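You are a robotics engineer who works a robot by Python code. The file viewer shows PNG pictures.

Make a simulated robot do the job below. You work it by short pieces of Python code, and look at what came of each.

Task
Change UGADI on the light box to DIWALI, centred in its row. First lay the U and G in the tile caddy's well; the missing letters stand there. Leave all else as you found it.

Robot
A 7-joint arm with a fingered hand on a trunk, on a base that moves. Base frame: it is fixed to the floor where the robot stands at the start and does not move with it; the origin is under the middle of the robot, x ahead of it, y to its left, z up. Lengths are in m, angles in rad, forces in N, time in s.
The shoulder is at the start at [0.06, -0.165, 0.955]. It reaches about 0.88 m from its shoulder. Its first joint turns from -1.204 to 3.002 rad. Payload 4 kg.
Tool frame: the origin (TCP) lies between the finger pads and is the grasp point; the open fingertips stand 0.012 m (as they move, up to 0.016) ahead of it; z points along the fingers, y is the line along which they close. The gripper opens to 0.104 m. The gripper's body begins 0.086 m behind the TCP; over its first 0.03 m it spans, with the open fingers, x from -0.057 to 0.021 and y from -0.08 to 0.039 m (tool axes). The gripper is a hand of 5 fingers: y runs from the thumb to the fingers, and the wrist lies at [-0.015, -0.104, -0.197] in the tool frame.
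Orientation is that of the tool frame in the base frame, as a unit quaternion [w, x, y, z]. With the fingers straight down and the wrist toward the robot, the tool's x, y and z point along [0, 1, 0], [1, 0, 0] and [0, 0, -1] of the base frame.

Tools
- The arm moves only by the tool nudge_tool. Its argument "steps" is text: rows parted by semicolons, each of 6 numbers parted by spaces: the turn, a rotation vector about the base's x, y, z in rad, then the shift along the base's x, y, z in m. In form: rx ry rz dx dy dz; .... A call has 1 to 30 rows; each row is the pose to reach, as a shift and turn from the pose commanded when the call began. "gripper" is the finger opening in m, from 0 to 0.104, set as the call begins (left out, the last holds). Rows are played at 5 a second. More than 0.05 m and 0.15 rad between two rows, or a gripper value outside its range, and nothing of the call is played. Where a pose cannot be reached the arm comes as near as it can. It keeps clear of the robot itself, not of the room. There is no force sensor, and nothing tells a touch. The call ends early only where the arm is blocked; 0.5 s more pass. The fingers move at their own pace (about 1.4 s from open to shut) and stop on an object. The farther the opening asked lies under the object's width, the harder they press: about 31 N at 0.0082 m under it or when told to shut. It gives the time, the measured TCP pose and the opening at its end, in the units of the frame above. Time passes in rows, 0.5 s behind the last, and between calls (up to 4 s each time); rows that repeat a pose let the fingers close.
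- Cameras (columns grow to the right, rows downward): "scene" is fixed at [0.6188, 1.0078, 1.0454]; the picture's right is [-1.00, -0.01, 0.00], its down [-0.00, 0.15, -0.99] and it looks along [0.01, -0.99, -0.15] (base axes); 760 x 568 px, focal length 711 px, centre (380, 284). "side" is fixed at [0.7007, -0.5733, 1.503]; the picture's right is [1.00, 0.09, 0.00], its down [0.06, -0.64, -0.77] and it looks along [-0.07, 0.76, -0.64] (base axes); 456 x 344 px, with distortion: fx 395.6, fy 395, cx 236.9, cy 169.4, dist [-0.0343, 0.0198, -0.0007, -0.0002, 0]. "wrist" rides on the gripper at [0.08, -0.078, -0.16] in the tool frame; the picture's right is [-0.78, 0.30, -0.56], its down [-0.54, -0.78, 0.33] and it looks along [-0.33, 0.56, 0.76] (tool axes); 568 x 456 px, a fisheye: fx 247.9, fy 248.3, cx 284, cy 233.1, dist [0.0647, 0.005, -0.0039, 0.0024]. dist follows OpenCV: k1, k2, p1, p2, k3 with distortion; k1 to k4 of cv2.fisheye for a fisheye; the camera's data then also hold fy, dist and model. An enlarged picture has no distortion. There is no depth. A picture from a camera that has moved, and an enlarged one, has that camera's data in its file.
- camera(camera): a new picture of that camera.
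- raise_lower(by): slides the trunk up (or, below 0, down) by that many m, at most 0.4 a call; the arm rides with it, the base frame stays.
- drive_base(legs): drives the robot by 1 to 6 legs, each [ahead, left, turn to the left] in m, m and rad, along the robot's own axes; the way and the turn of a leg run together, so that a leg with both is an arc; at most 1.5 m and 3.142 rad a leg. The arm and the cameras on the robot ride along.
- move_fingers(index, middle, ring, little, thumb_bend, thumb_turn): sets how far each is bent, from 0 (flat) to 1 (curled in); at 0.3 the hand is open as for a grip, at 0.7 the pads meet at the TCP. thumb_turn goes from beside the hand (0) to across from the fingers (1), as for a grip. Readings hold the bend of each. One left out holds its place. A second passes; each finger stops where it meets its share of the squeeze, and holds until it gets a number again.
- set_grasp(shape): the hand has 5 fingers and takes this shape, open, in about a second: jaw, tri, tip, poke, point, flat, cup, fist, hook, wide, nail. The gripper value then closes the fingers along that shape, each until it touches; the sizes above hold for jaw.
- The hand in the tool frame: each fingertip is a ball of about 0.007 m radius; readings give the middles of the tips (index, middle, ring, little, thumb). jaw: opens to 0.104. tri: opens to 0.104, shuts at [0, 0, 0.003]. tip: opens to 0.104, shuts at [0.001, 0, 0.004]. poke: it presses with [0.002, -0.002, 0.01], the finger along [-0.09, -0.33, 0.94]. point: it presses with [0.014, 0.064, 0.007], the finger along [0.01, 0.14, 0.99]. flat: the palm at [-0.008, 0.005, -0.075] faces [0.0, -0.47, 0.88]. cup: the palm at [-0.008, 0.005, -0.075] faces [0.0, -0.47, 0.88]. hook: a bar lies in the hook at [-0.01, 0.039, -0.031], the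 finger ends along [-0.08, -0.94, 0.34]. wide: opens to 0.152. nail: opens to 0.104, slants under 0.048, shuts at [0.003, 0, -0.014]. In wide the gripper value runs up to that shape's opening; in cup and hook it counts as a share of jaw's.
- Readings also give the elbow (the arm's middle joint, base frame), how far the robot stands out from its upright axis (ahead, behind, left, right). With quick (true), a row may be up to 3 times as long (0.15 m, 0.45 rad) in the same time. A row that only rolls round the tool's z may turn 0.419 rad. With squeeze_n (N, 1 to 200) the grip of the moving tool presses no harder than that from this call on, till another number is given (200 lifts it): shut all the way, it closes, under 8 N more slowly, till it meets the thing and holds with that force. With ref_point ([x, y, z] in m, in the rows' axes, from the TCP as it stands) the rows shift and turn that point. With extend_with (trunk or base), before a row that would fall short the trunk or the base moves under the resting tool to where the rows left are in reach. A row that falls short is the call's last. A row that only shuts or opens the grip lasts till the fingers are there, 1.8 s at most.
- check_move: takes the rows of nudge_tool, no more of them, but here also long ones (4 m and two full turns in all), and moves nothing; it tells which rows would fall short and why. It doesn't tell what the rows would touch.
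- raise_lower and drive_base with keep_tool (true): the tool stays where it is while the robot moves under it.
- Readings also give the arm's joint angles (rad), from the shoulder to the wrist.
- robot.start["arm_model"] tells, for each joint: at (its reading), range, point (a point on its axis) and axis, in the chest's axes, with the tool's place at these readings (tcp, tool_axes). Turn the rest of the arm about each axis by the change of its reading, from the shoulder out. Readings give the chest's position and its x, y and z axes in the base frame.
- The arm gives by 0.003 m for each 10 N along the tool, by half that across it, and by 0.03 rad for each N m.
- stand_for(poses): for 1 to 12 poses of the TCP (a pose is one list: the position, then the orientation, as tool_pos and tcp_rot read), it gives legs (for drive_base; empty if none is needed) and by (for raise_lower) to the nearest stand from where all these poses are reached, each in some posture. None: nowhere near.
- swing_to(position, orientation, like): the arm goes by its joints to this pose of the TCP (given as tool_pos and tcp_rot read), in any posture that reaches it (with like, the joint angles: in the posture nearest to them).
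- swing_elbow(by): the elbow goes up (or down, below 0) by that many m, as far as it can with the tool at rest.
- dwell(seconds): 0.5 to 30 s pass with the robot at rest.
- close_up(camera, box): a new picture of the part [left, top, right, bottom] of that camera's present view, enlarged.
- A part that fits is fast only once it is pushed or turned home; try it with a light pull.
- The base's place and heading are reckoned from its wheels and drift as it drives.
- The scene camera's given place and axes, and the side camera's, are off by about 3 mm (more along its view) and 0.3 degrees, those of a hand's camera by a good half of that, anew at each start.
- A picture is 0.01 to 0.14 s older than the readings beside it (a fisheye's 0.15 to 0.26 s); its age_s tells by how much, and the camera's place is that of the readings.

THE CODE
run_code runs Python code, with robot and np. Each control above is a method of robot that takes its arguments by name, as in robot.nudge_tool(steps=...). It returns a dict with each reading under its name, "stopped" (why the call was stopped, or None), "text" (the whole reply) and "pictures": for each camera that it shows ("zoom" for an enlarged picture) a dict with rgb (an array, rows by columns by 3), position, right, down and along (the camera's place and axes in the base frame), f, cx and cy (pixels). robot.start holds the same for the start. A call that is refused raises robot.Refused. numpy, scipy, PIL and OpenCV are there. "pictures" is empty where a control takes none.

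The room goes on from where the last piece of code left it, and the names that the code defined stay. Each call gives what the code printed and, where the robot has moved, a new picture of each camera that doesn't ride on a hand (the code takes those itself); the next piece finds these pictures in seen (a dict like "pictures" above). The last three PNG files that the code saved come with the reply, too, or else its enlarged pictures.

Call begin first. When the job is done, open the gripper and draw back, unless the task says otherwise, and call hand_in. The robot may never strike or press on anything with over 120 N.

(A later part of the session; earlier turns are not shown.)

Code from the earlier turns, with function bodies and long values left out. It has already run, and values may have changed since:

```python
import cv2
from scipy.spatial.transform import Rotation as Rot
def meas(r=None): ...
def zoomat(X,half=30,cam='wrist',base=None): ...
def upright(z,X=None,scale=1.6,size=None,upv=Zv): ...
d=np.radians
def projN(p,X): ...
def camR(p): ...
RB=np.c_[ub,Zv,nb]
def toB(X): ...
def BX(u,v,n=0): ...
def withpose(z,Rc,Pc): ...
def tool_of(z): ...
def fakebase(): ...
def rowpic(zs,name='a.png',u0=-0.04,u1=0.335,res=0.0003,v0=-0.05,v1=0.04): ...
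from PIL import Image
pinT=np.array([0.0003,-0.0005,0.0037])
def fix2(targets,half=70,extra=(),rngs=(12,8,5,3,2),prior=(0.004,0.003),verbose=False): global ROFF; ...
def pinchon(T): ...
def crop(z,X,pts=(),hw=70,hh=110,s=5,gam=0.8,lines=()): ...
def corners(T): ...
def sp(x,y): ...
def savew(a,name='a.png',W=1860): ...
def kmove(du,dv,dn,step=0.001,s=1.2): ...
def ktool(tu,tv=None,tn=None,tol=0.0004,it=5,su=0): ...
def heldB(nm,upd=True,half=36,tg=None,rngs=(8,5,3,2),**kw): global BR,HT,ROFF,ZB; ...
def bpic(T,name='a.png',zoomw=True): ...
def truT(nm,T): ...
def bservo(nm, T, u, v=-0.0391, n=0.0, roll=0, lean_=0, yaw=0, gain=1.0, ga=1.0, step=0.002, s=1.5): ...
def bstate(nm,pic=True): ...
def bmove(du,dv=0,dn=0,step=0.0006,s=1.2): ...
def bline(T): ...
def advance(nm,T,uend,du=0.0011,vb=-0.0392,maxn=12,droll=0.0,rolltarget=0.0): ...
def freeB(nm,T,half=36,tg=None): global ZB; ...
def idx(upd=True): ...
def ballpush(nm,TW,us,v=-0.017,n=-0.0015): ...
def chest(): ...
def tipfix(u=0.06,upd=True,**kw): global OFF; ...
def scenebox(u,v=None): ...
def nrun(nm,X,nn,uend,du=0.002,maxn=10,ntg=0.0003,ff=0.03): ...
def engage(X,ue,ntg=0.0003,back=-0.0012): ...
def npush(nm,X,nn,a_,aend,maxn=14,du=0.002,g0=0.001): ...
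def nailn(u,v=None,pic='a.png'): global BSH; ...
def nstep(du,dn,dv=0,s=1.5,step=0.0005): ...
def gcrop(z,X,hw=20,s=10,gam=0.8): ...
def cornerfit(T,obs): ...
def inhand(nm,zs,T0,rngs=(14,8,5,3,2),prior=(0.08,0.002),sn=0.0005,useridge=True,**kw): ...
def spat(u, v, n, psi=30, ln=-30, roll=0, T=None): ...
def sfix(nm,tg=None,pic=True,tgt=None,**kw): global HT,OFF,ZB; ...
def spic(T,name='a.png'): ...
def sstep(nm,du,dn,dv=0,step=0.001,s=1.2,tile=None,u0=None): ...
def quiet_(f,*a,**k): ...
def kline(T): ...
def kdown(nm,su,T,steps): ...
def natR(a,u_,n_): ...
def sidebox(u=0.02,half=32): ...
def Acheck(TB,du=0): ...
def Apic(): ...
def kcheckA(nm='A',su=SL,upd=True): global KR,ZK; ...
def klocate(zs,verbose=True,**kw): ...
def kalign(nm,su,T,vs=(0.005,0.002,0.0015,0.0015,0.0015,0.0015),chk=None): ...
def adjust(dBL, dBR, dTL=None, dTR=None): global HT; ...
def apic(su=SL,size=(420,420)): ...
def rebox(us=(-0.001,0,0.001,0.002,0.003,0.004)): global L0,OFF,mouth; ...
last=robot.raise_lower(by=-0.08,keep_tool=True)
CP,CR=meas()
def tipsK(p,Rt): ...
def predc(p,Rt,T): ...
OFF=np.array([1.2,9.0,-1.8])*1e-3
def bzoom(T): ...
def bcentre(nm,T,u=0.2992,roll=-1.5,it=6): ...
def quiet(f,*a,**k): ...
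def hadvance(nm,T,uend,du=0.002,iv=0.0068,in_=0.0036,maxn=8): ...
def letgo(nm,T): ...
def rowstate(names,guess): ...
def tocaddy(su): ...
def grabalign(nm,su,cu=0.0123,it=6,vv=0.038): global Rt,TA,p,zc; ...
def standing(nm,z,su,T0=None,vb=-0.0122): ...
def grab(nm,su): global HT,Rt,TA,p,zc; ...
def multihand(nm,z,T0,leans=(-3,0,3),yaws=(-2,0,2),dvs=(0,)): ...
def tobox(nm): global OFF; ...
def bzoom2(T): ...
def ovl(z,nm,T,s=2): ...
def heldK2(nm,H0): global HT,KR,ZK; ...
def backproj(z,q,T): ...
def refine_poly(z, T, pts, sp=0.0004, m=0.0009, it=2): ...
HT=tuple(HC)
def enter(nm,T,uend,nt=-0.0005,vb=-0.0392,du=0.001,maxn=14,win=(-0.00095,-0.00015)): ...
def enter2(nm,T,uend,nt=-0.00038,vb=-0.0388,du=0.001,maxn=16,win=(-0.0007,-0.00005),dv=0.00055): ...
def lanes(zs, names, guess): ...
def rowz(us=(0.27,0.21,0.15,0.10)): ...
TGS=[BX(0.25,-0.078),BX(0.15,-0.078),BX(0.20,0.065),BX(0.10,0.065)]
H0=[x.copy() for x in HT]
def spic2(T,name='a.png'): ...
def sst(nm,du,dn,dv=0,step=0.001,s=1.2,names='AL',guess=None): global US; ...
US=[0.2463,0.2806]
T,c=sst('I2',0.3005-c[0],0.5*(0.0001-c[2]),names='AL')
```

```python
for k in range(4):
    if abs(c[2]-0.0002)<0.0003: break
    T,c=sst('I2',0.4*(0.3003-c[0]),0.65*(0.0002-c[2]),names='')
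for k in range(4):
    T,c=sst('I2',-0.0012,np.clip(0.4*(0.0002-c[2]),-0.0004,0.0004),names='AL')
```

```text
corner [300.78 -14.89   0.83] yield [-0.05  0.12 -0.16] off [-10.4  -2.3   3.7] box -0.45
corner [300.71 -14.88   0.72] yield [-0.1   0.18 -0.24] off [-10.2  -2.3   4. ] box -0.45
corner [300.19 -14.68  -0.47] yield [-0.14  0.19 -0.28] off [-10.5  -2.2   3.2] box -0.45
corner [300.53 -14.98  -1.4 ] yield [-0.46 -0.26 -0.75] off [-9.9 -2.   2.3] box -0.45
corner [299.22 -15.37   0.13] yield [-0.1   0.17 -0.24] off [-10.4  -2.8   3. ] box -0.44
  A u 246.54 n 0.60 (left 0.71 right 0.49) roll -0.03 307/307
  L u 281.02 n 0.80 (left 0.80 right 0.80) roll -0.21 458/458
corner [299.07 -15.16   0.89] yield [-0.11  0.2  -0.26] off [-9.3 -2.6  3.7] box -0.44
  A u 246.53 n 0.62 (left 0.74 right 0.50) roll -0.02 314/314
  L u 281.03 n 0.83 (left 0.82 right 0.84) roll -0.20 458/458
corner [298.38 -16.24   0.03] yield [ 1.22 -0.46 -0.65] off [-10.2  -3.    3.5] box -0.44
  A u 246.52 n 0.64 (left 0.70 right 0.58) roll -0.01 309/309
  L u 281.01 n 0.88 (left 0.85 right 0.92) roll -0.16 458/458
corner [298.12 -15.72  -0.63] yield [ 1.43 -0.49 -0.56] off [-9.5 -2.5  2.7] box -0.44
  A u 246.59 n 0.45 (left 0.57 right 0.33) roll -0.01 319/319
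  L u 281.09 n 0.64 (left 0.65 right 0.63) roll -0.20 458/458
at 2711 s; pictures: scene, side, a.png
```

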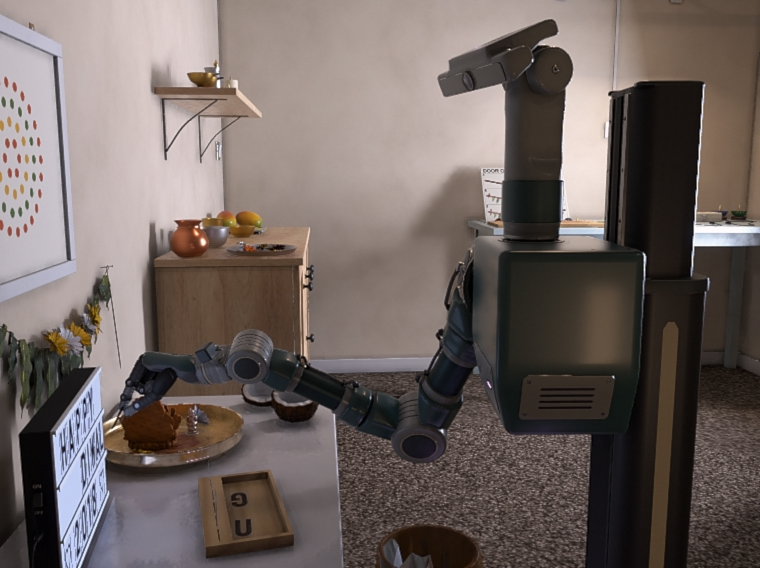

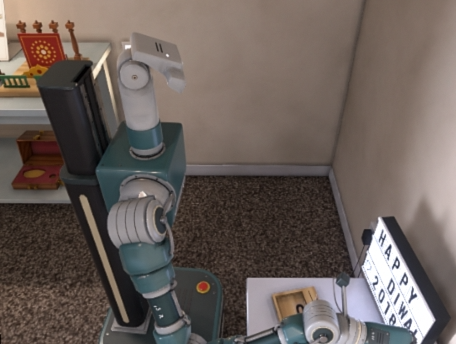

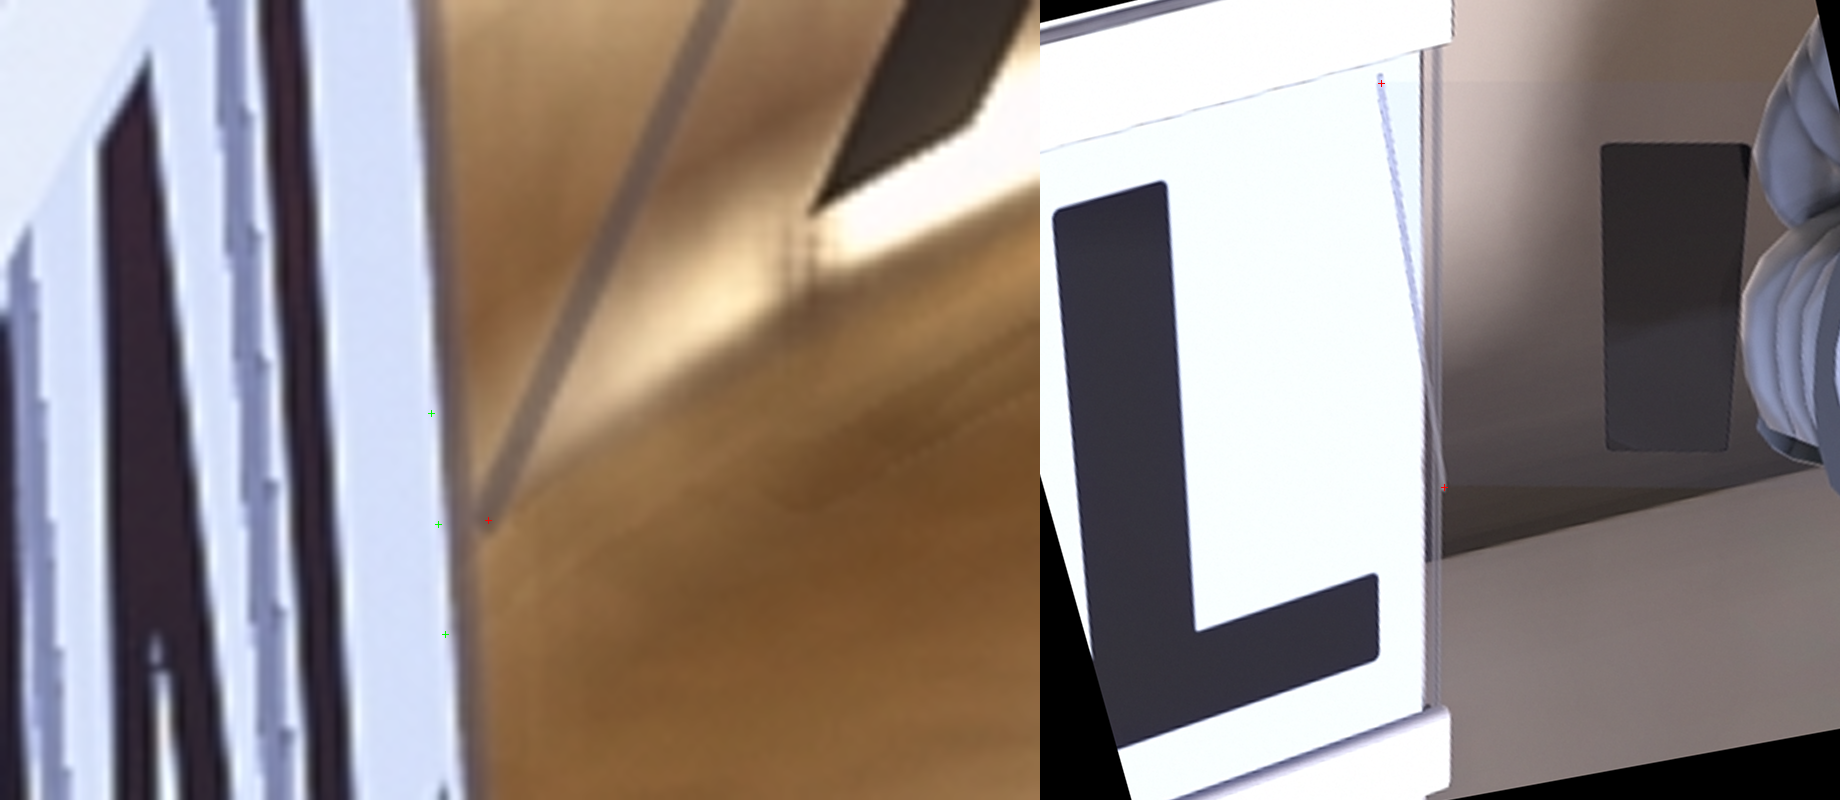

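```python
T,c=sst('I2',-0.0005,0.0009,names='AL')
for k in range(3):
    T,c=sst('I2',-0.001,np.clip(0.5*(0.0003-c[2]),-0.0003,0.0005),names='AL')
```

```text
corner [298.38 -15.97   0.17] yield [ 1.87 -0.85 -0.83] off [-9.1 -2.4  2.9] box -0.44
  A u 246.50 n 0.58 (left 0.68 right 0.48) roll -0.02 326/326
  L u 281.00 n 0.80 (left 0.79 right 0.81) roll -0.19 458/458
corner [295.31 -14.9    0.29] yield [ 0.16 -0.15 -0.57] off [-9.5 -2.   2.7] box -0.45
  A u 243.35 n 0.53 (left 0.57 right 0.49) roll -0.00 305/305
  L u 277.84 n 0.83 (left 0.81 right 0.84) roll -0.18 458/458
corner [295.32 -15.14   0.02] yield [ 1.45 -0.53 -0.7 ] off [-9.8 -1.9  2.5] box -0.45
  A u 243.34 n 0.45 (left 0.52 right 0.37) roll -0.00 323/323
  L u 277.84 n 0.72 (left 0.72 right 0.73) roll -0.18 458/458
corner [294.71 -15.87   0.24] yield [ 1.96 -1.46 -1.43] off [-9.9 -1.6  3.4] box -0.45
  A u 242.64 n 0.50 (left 0.47 right 0.52) roll 0.01 308/308
  L u 277.15 n 0.81 (left 0.78 right 0.84) roll -0.12 458/458
at 2718 s; pictures: scene, side, a.png
```

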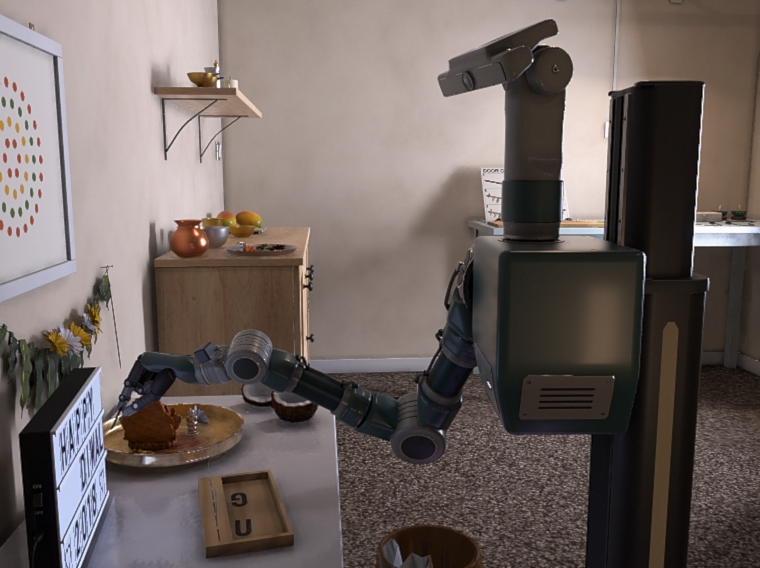

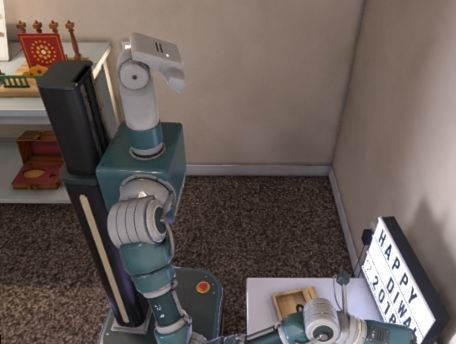

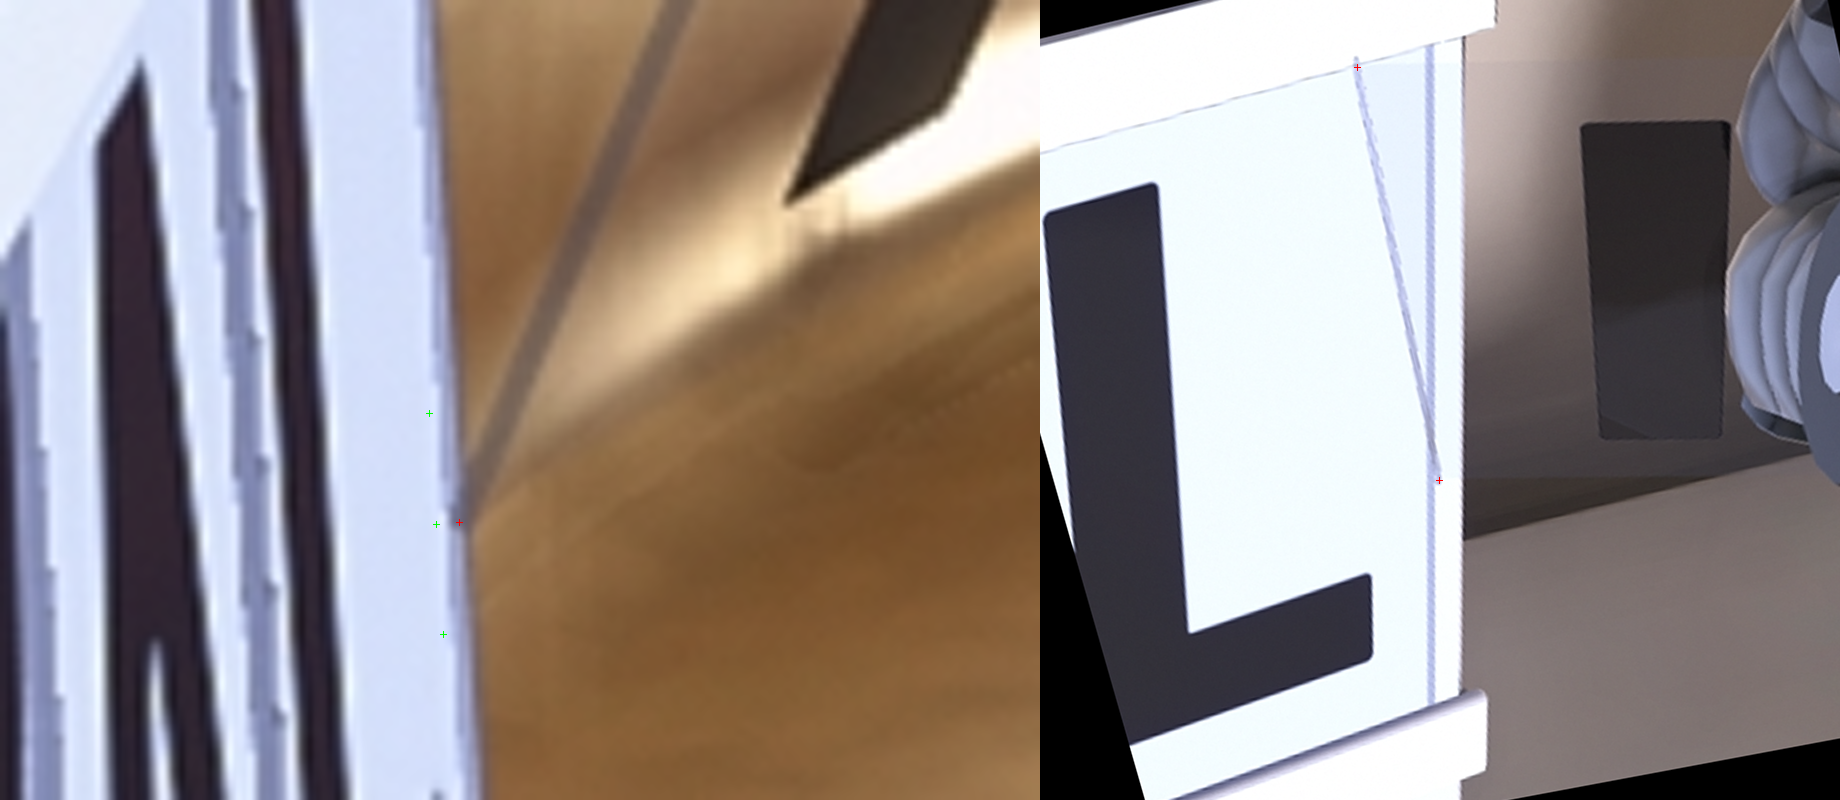

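```python
def spush(nm,names,target,du=0.004,nfree=0.0014,vfree=-0.0145,maxn=10,ymax=0.0036):
    global T,c,US
    for k in range(maxn):
        p,Rt=tool_of(ZB[0]); dc=(Rt@(corners(HT)[0]-corners(H0)[0]))@RB; cf=c-dc; rem=US[-1]-target
        if rem<0.0006: break
        st=min(du,rem); u_before=US[-1]
        T,c=sst(nm,-st,np.clip(0.5*(nfree-cf[2]),-0.0005,0.0005),np.clip(0.3*(vfree-cf[1]),-0.0005,0.0005),step=0.0008,s=1.0,names=names,guess=[u-st for u in US])
        p,Rt=tool_of(ZB[0]); dc=(Rt@(corners(HT)[0]-corners(H0)[0]))@RB
        if dc[0]>ymax or dc[2]<-0.003: print('STOP yield'); break
        if c[0]<US[-1]+0.0155: print('STOP corner over the tile'); break
        if len(US)>1 and np.diff(US).min()<0.0335: print('STOP overlap'); break
spush('I2','AL',0.2005,maxn=4)
```

```text
corner [289.04 -18.89  -3.44] yield [-0.39 -3.9  -4.43] off [-9.2 -2.2  2.8] box -0.44
  A u 238.88 n 0.43 (left 0.45 right 0.41) roll -0.00 319/319
  L u 273.36 n 0.73 (left 0.72 right 0.73) roll -0.19 458/458
STOP yield
at 2721 s; pictures: scene, side, a.png
```

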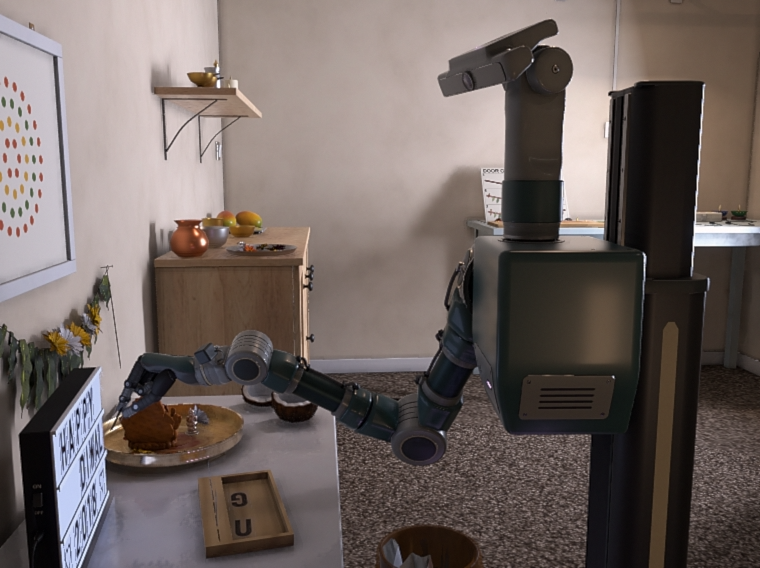

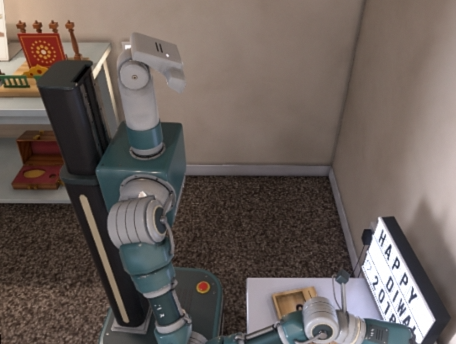

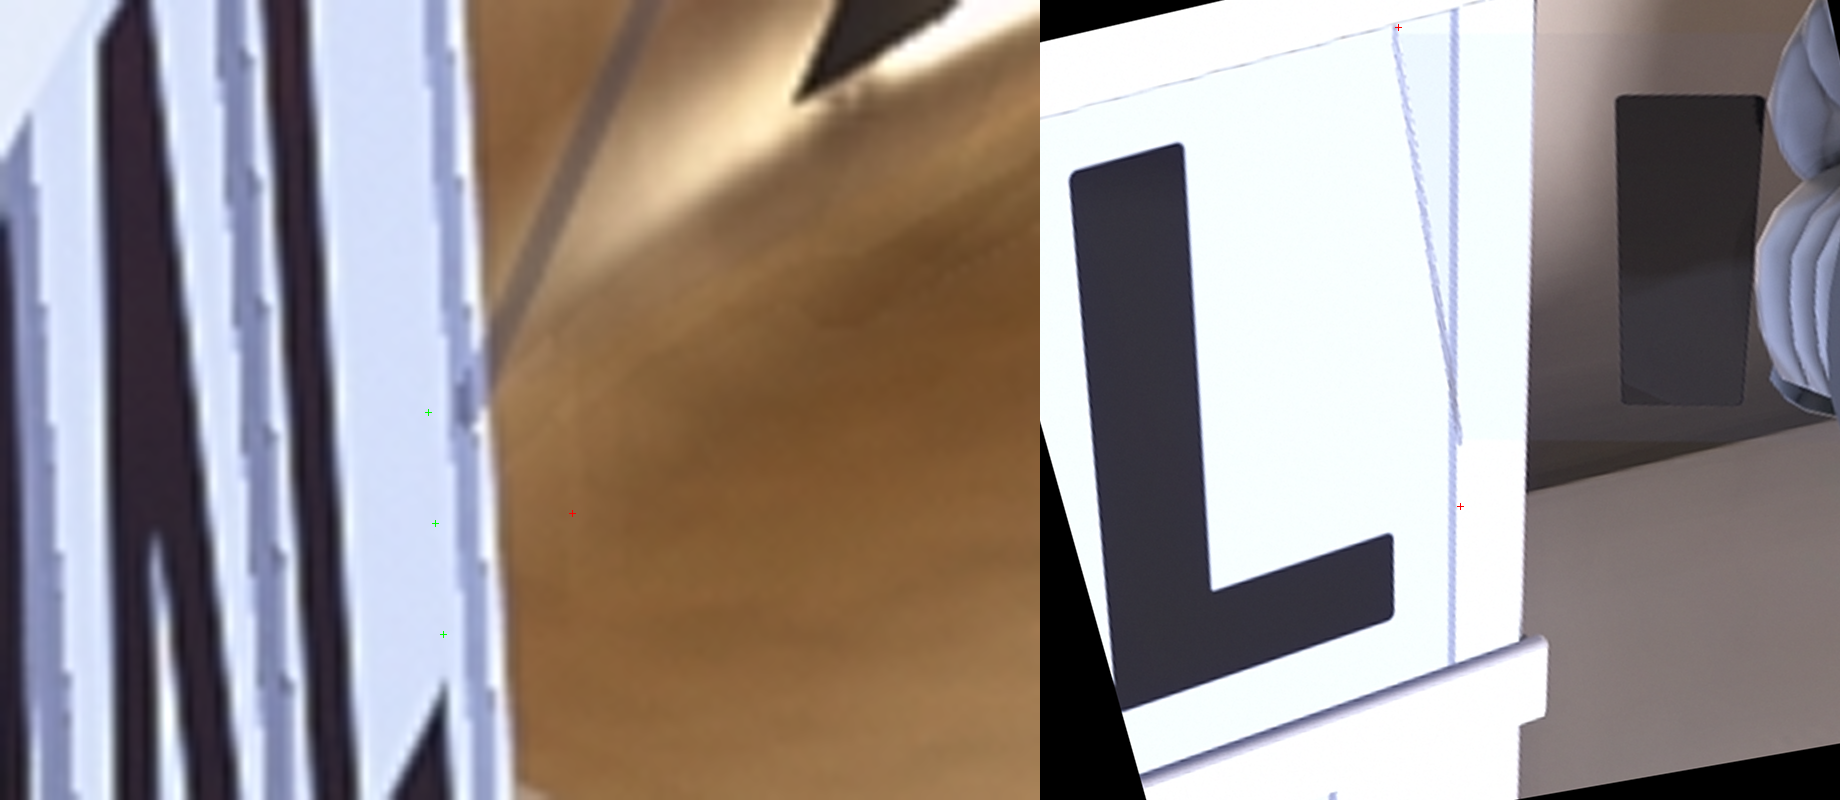

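```python
def sfix(nm,tg=None,**kw):
    global HT,ZB,OFF,SINF
    pm,Rm=meas()
    p,Rt,zc=fix2(tg or TGS,half=55,extra=[(pm+OFF+Rm@(H0[0]-0.005*H0[2]),40)],**kw); ZB=zc
    OFF=p+Rt@pinT-(CP+CR@pinT)
    O0,U0,V0=H0; N0=np.cross(V0,U0); ft=np.array(last['fingertips']); PP=(ft[0]+ft[4])/2+0.0024*N0*np.sign(N0[1]); best_=None
    for r_ in (0,1.5,3):
        for l in (0,1.2,-1.2):
            Q_=Rot.from_rotvec(-d(r_)*N0+d(l)*U0).as_matrix()
            try: Tt,inf=inhand(nm,zc[-1:],(PP+Q_@(O0-PP),Q_@U0,Q_@V0),rngs=(10,6,3,2),prior=(0.05,0.0007),useridge=False)
            except RuntimeError: continue
            sc_=inf['n']-20*inf['rms']
            if best_ is None or sc_>best_[0]: best_=(sc_,Tt,inf)
    HT,SINF=best_[1],best_[2]
    T=(p+Rt@HT[0],Rt@HT[1],Rt@HT[2]); return T,toB(corners(T)[0])
T,c=sfix('I2'); print(c,SINF['n'],SINF['of'],SINF['rms'])
spush('I2','AL',0.2005,maxn=5); print(SINF['n'],SINF['of'])
```

```text
fit n 1205/1392 rms 0.30 [-0.99  2.66 -2.21  0.4   0.4  -0.25] sd [0.06 0.1  0.19 0.01 0.01 0.01]
[ 0.291  -0.0159  0.0001] 108 115 0.15781981967400593
corner [284.98 -16.22   0.31] yield [ 0.43 -0.68 -0.89] off [-10.1  -2.9   2.8] box -0.41
  A u 232.89 n 0.39 (left 0.42 right 0.35) roll 0.01 305/305
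  L u 267.40 n 0.77 (left 0.76 right 0.78) roll -0.16 458/458
corner [281.81 -15.71   0.18] yield [ 1.96 -1.07 -0.58] off [-10.8  -2.3   2.2] box -0.40
  A u 229.63 n 0.30 (left 0.36 right 0.25) roll -0.00 320/320
  L u 264.14 n 0.66 (left 0.66 right 0.67) roll -0.18 458/458
corner [276.67 -16.37   0.31] yield [ 1.44 -1.48 -1.3 ] off [-11.4  -2.6   2.8] box -0.40
  A u 224.39 n 0.33 (left 0.40 right 0.27) roll 0.00 301/301
  L u 258.91 n 0.69 (left 0.67 right 0.72) roll -0.15 458/458
corner [274.04 -15.25   0.27] yield [ 1.24 -0.95 -0.68] off [-9.9 -2.2  2.2] box -0.40
  A u 221.80 n 0.27 (left 0.24 right 0.30) roll 0.01 325/325
  L u 256.31 n 0.62 (left 0.61 right 0.64) roll -0.14 458/458
corner [269.77 -16.09   0.59] yield [ 1.14 -1.64 -1.02] off [-10.1  -2.2   2.6] box -0.39
  A u 217.37 n 0.31 (left 0.32 right 0.30) roll 0.02 311/311
  L u 251.88 n 0.68 (left 0.68 right 0.69) roll -0.15 458/458
134 134
at 2733 s; pictures: scene, side, a.png
```

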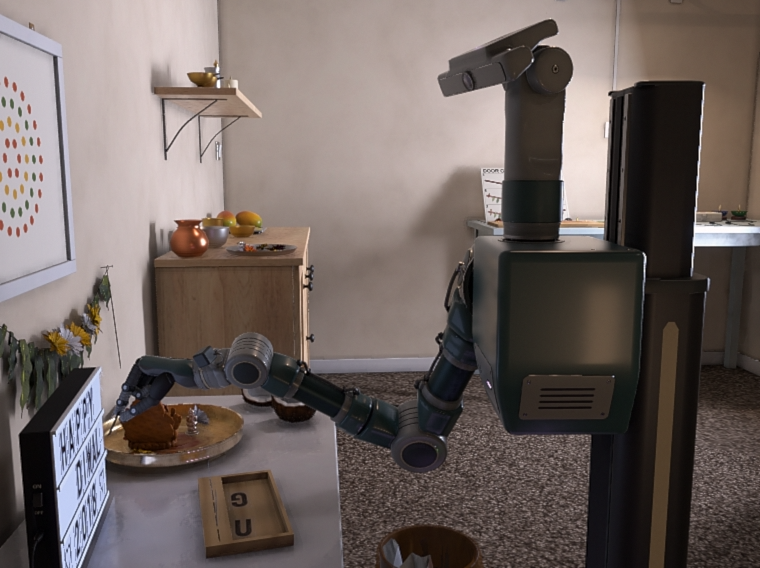

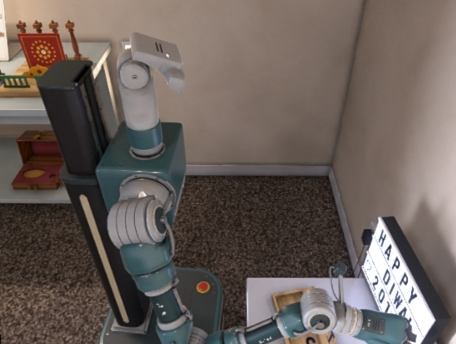

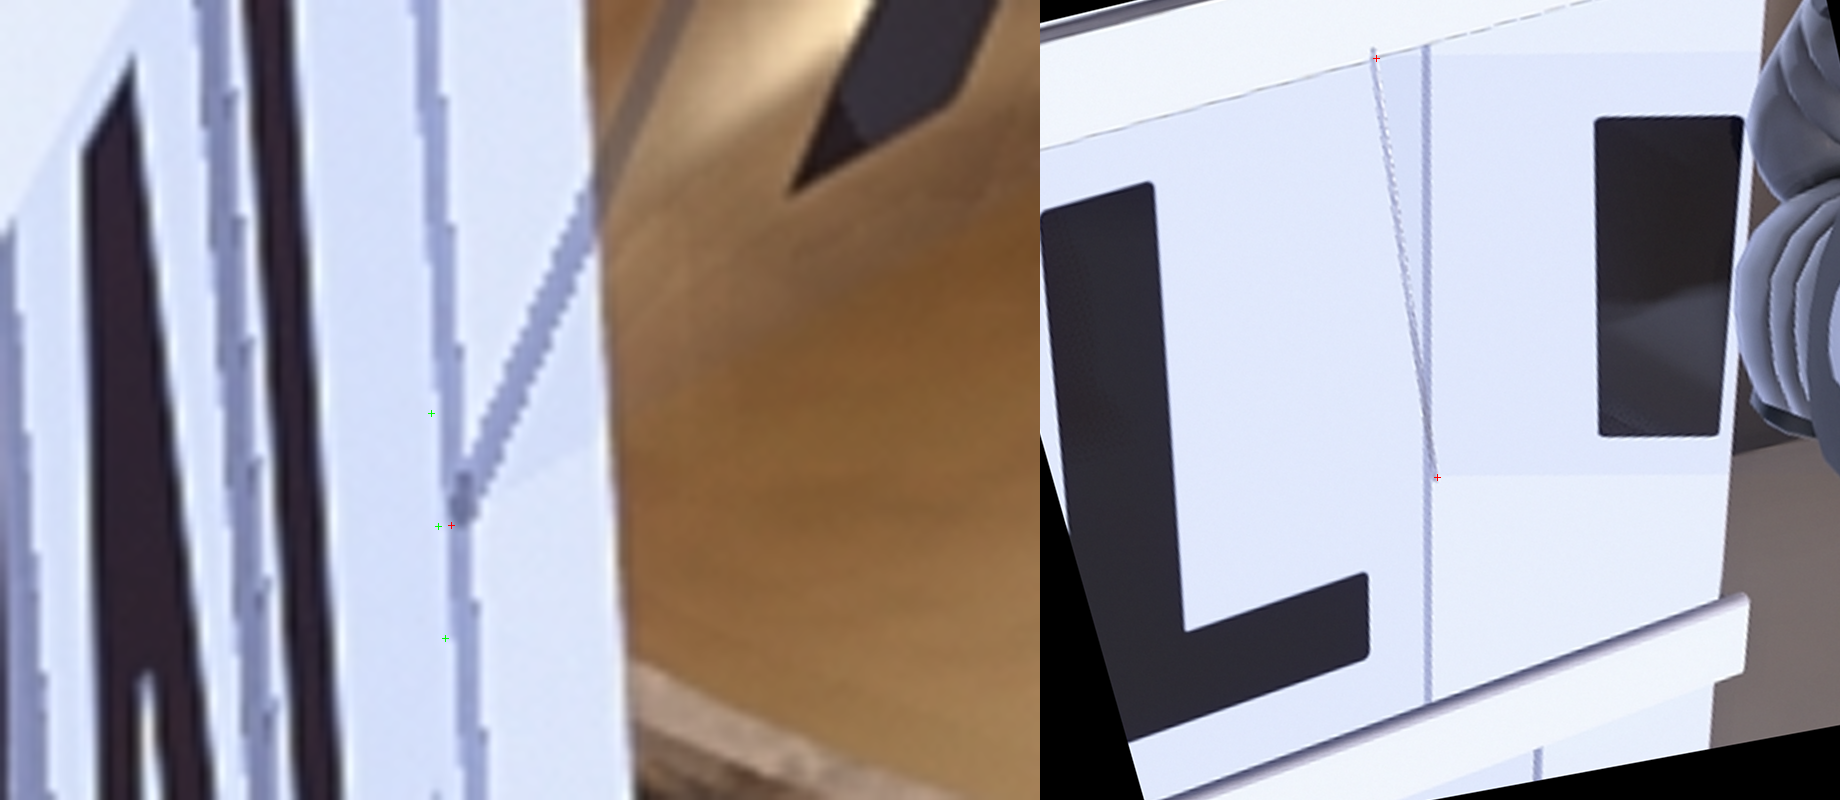

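```python
US=[US[-1]-0.0344*k for k in (4,3,2,1,0)]; US=lanes(rowz(US[::-1]),'DIWAL',US)
import io,contextlib
def brief(f,*a,**k):
    b=io.StringIO()
    with contextlib.redirect_stdout(b): r=f(*a,**k)
    L_=b.getvalue().splitlines(); print('\n'.join([l for l in L_[:-5] if not l.startswith('  ')]+L_[-5:])); return r
brief(spush,'I2','DIWAL',0.2005,du=0.005,maxn=5)
```

```text
D u 113.84 n 0.50 (left 0.54 right 0.46) roll 0.23 365/365
  I u 148.39 n 0.27 (left 0.20 right 0.33) roll -0.15 319/319
  W u 183.13 n 0.41 (left 0.24 right 0.58) roll 0.52 502/538
  A u 217.38 n 0.30 (left 0.29 right 0.31) roll 0.02 463/463
  L u 251.88 n 0.68 (left 0.68 right 0.69) roll -0.16 458/458
corner [265.97 -16.62   0.59] yield [ 1.99 -1.49 -0.64] off [-9.7 -2.9  2.4] box -0.39
corner [261.84 -16.83   0.48] yield [ 2.63 -1.96 -0.93] off [-9.5 -2.8  2.4] box -0.39
corner [256.1  -15.9    0.64] yield [ 2.42 -1.59 -0.58] off [-10.   -2.4   2.3] box -0.36
corner [250.78 -15.88   0.65] yield [ 2.29 -1.51 -0.56] off [-10.2  -2.4   2.2] box -0.36
corner [246.04 -16.81   0.66] yield [ 2.9  -2.36 -1.37] off [-10.5  -2.4   2.9] box -0.35
  D u 90.10 n 0.30 (left 0.36 right 0.23) roll 0.26 155/155
  I u 124.59 n 0.19 (left 0.17 right 0.21) roll -0.01 217/217
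  W u 159.33 n 0.35 (left 0.13 right 0.56) roll 0.55 496/529
  A u 193.57 n 0.26 (left 0.22 right 0.31) roll 0.06 452/452
  L u 228.11 n 0.74 (left 0.71 right 0.77) roll -0.12 458/458
at 2746 s; pictures: scene, side, a.png
```

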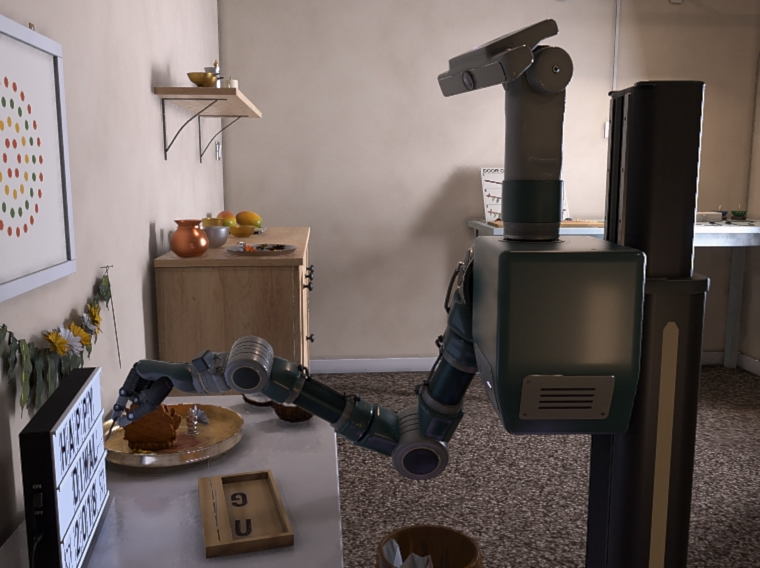

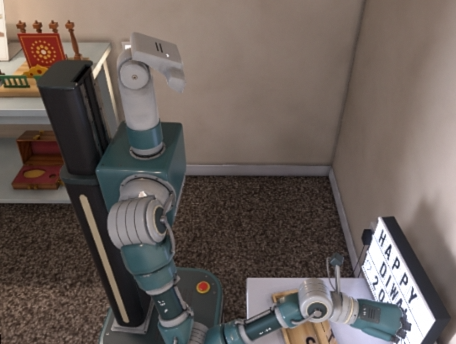

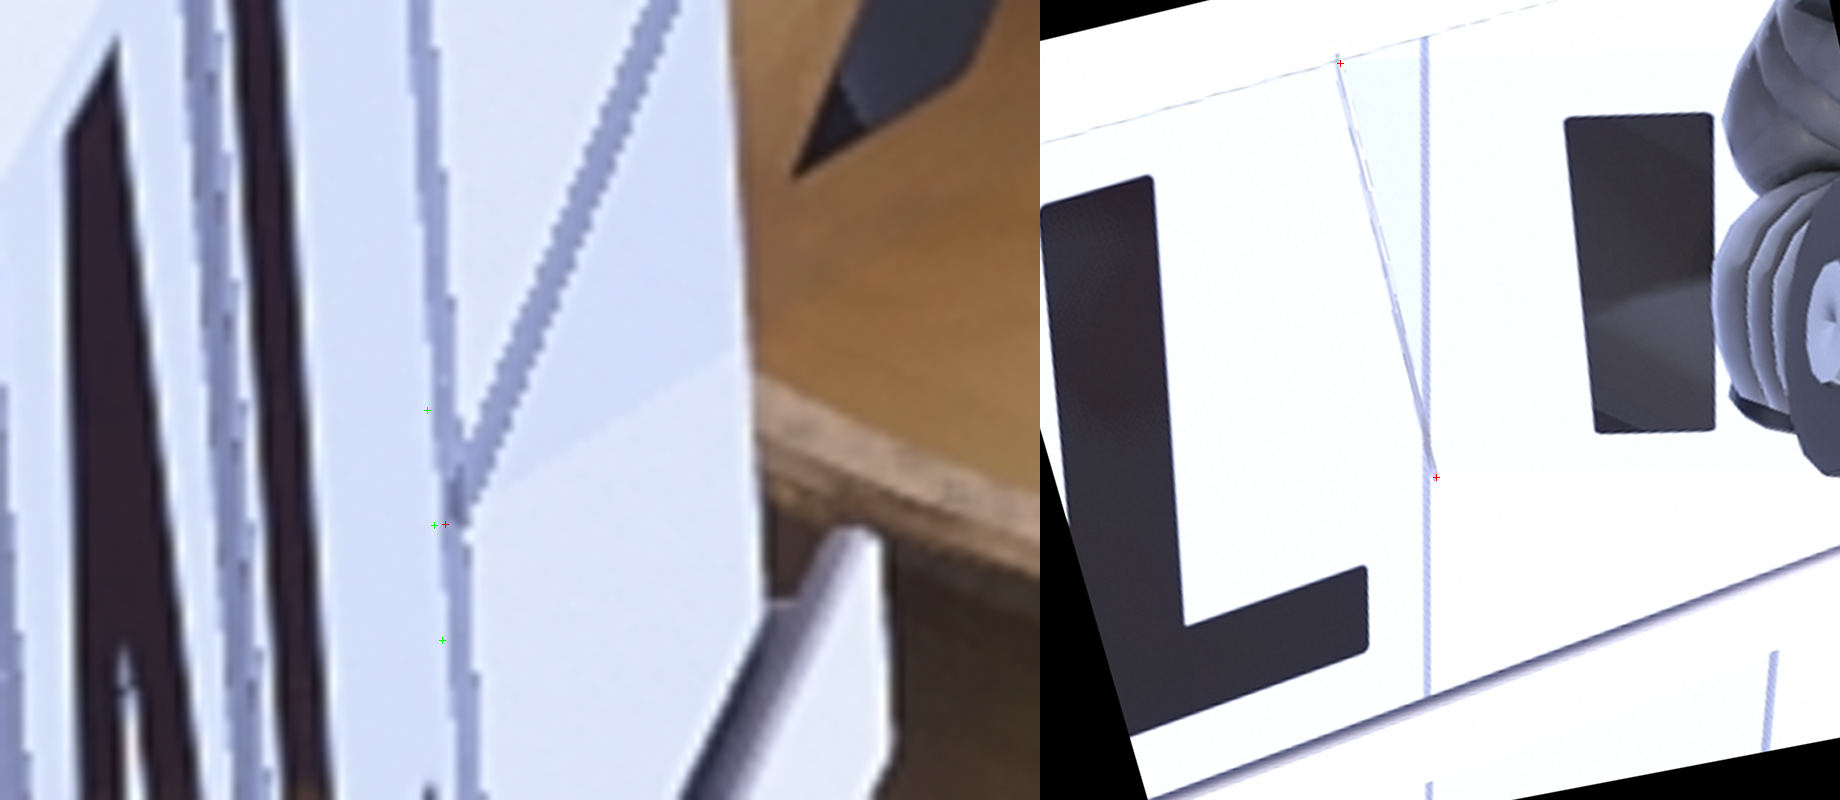

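```python
pinchon(HT); pinchon(H0)
brief(spush,'I2','DIWAL',0.2035,du=0.005,maxn=6,nfree=0.0012,ymax=0.0045); pinchon(HT)
```

```text
contacts on tile [array([12.5, 15.7,  4.5]), array([12.5, 15.3, -9.1])]
  contacts on tile [array([12.4, 15.3,  4.7]), array([12.6, 15.1, -8.9])]
corner [239.97 -15.32   0.56] yield [ 0.99 -1.12 -0.56] off [-9.7 -2.1  2.4] box -0.35
corner [234.44 -16.14   0.58] yield [ 1.17 -0.97 -0.35] off [-10.4  -3.    2.2] box -0.33
corner [229.96 -16.46   0.68] yield [ 1.57 -1.67 -0.89] off [-10.3  -2.8   2.7] box -0.32
corner [224.76 -15.32   0.52] yield [ 1.3  -1.18 -0.46] off [-10.2  -2.3   2.3] box -0.32
corner [222.13 -16.3    0.6 ] yield [ 1.88 -1.99 -1.23] off [-10.   -2.3   3. ] box -0.32
corner [222.09 -16.45   0.59] yield [ 3.24 -2.33 -1.1 ] off [-10.6  -2.1   3.2] box -0.32
  D u 66.09 n 0.25 (left 0.35 right 0.15) roll 0.22 139/139
  I u 100.60 n 0.10 (left 0.18 right 0.03) roll -0.03 192/192
  W u 135.33 n 0.25 (left 0.03 right 0.48) roll 0.52 501/532
  A u 169.55 n 0.19 (left 0.12 right 0.25) roll 0.03 476/476
  L u 204.04 n 0.67 (left 0.65 right 0.69) roll -0.17 458/458
  contacts on tile [array([12.5, 15.7,  4.5]), array([12.6, 15.4, -9.1])]
at 2761 s; pictures: scene, side, a.png
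```

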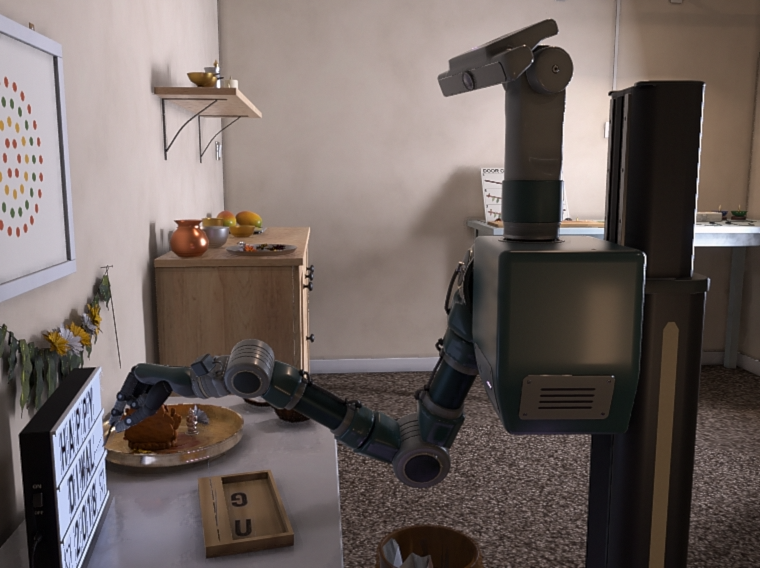

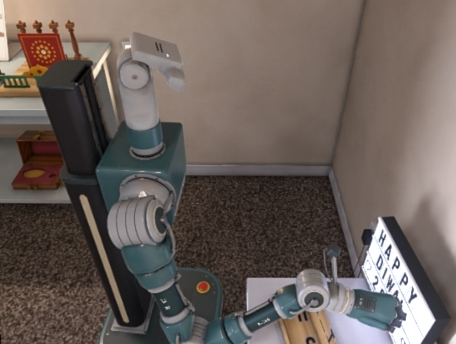

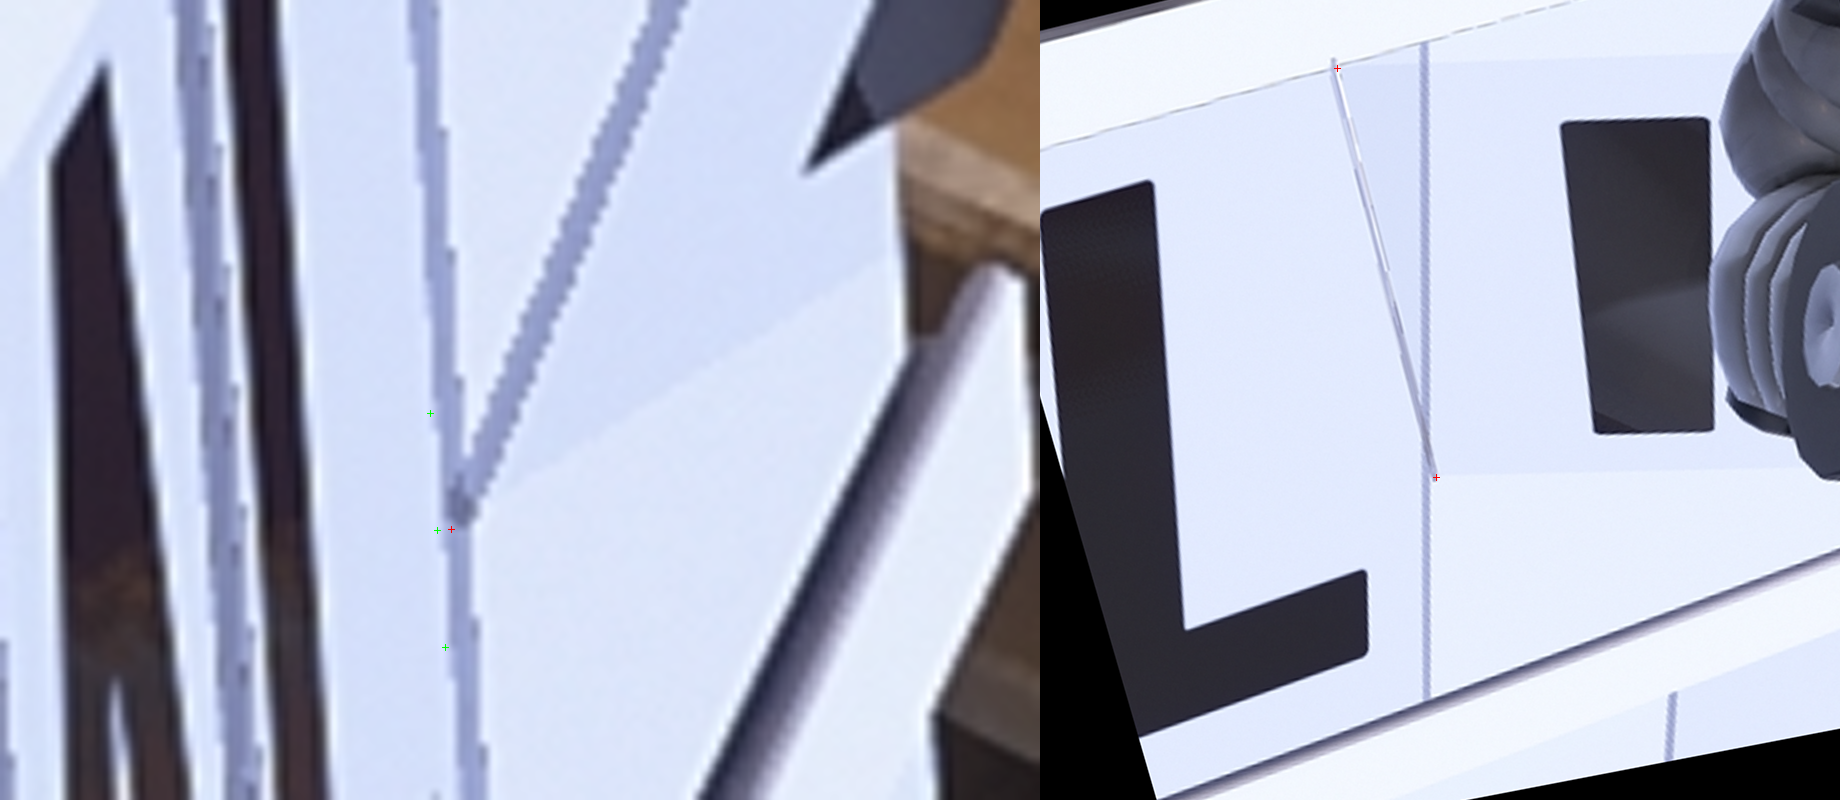

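```python
brief(spush,'I2','DIWAL',0.2005,du=0.0012,maxn=4,nfree=0.0012,ymax=0.0048)
bmove(0.005,0,0,step=0.001,s=0.5); T,c=sst('I2',0.003,-0.006,names='DIWAL'); pinchon(HT)
Image.fromarray(rowpic(rowz([0.27,0.2,0.14,0.08,0.02]),name=None,u0=-0.02,u1=0.32,res=0.0002)).save('b.png')
```

```text
corner [218.29 -15.85   0.25] yield [ 1.28 -0.97 -0.08] off [-11.3  -2.7   2.1] box -0.32
  D u 62.56 n 0.33 (left 0.41 right 0.25) roll 0.21 114/114
  I u 97.11 n 0.05 (left 0.03 right 0.08) roll -0.16 181/181
  W u 131.85 n 0.21 (left 0.05 right 0.38) roll 0.51 505/541
  A u 166.11 n 0.13 (left 0.09 right 0.17) roll 0.02 476/476
  L u 200.61 n 0.56 (left 0.54 right 0.57) roll -0.15 458/458
corner [227.52 -14.86  -5.24] yield [ 1.16 -0.85 -0.16] off [-9.9 -1.9  2.7] box -0.31
  D u 62.57 n 0.28 (left 0.37 right 0.19) roll 0.25 158/158
  I u 97.09 n 0.06 (left 0.00 right 0.12) roll -0.05 215/215
  W u 131.83 n 0.18 (left -0.02 right 0.39) roll 0.50 512/548
  A u 166.07 n 0.14 (left 0.09 right 0.20) roll 0.01 477/477
  L u 200.56 n 0.61 (left 0.59 right 0.64) roll -0.12 458/458
  contacts on tile [array([12.4, 15.6,  4.6]), array([12.6, 15.4, -9. ])]
at 2767 s; pictures: scene, side, a.png, b.png
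```

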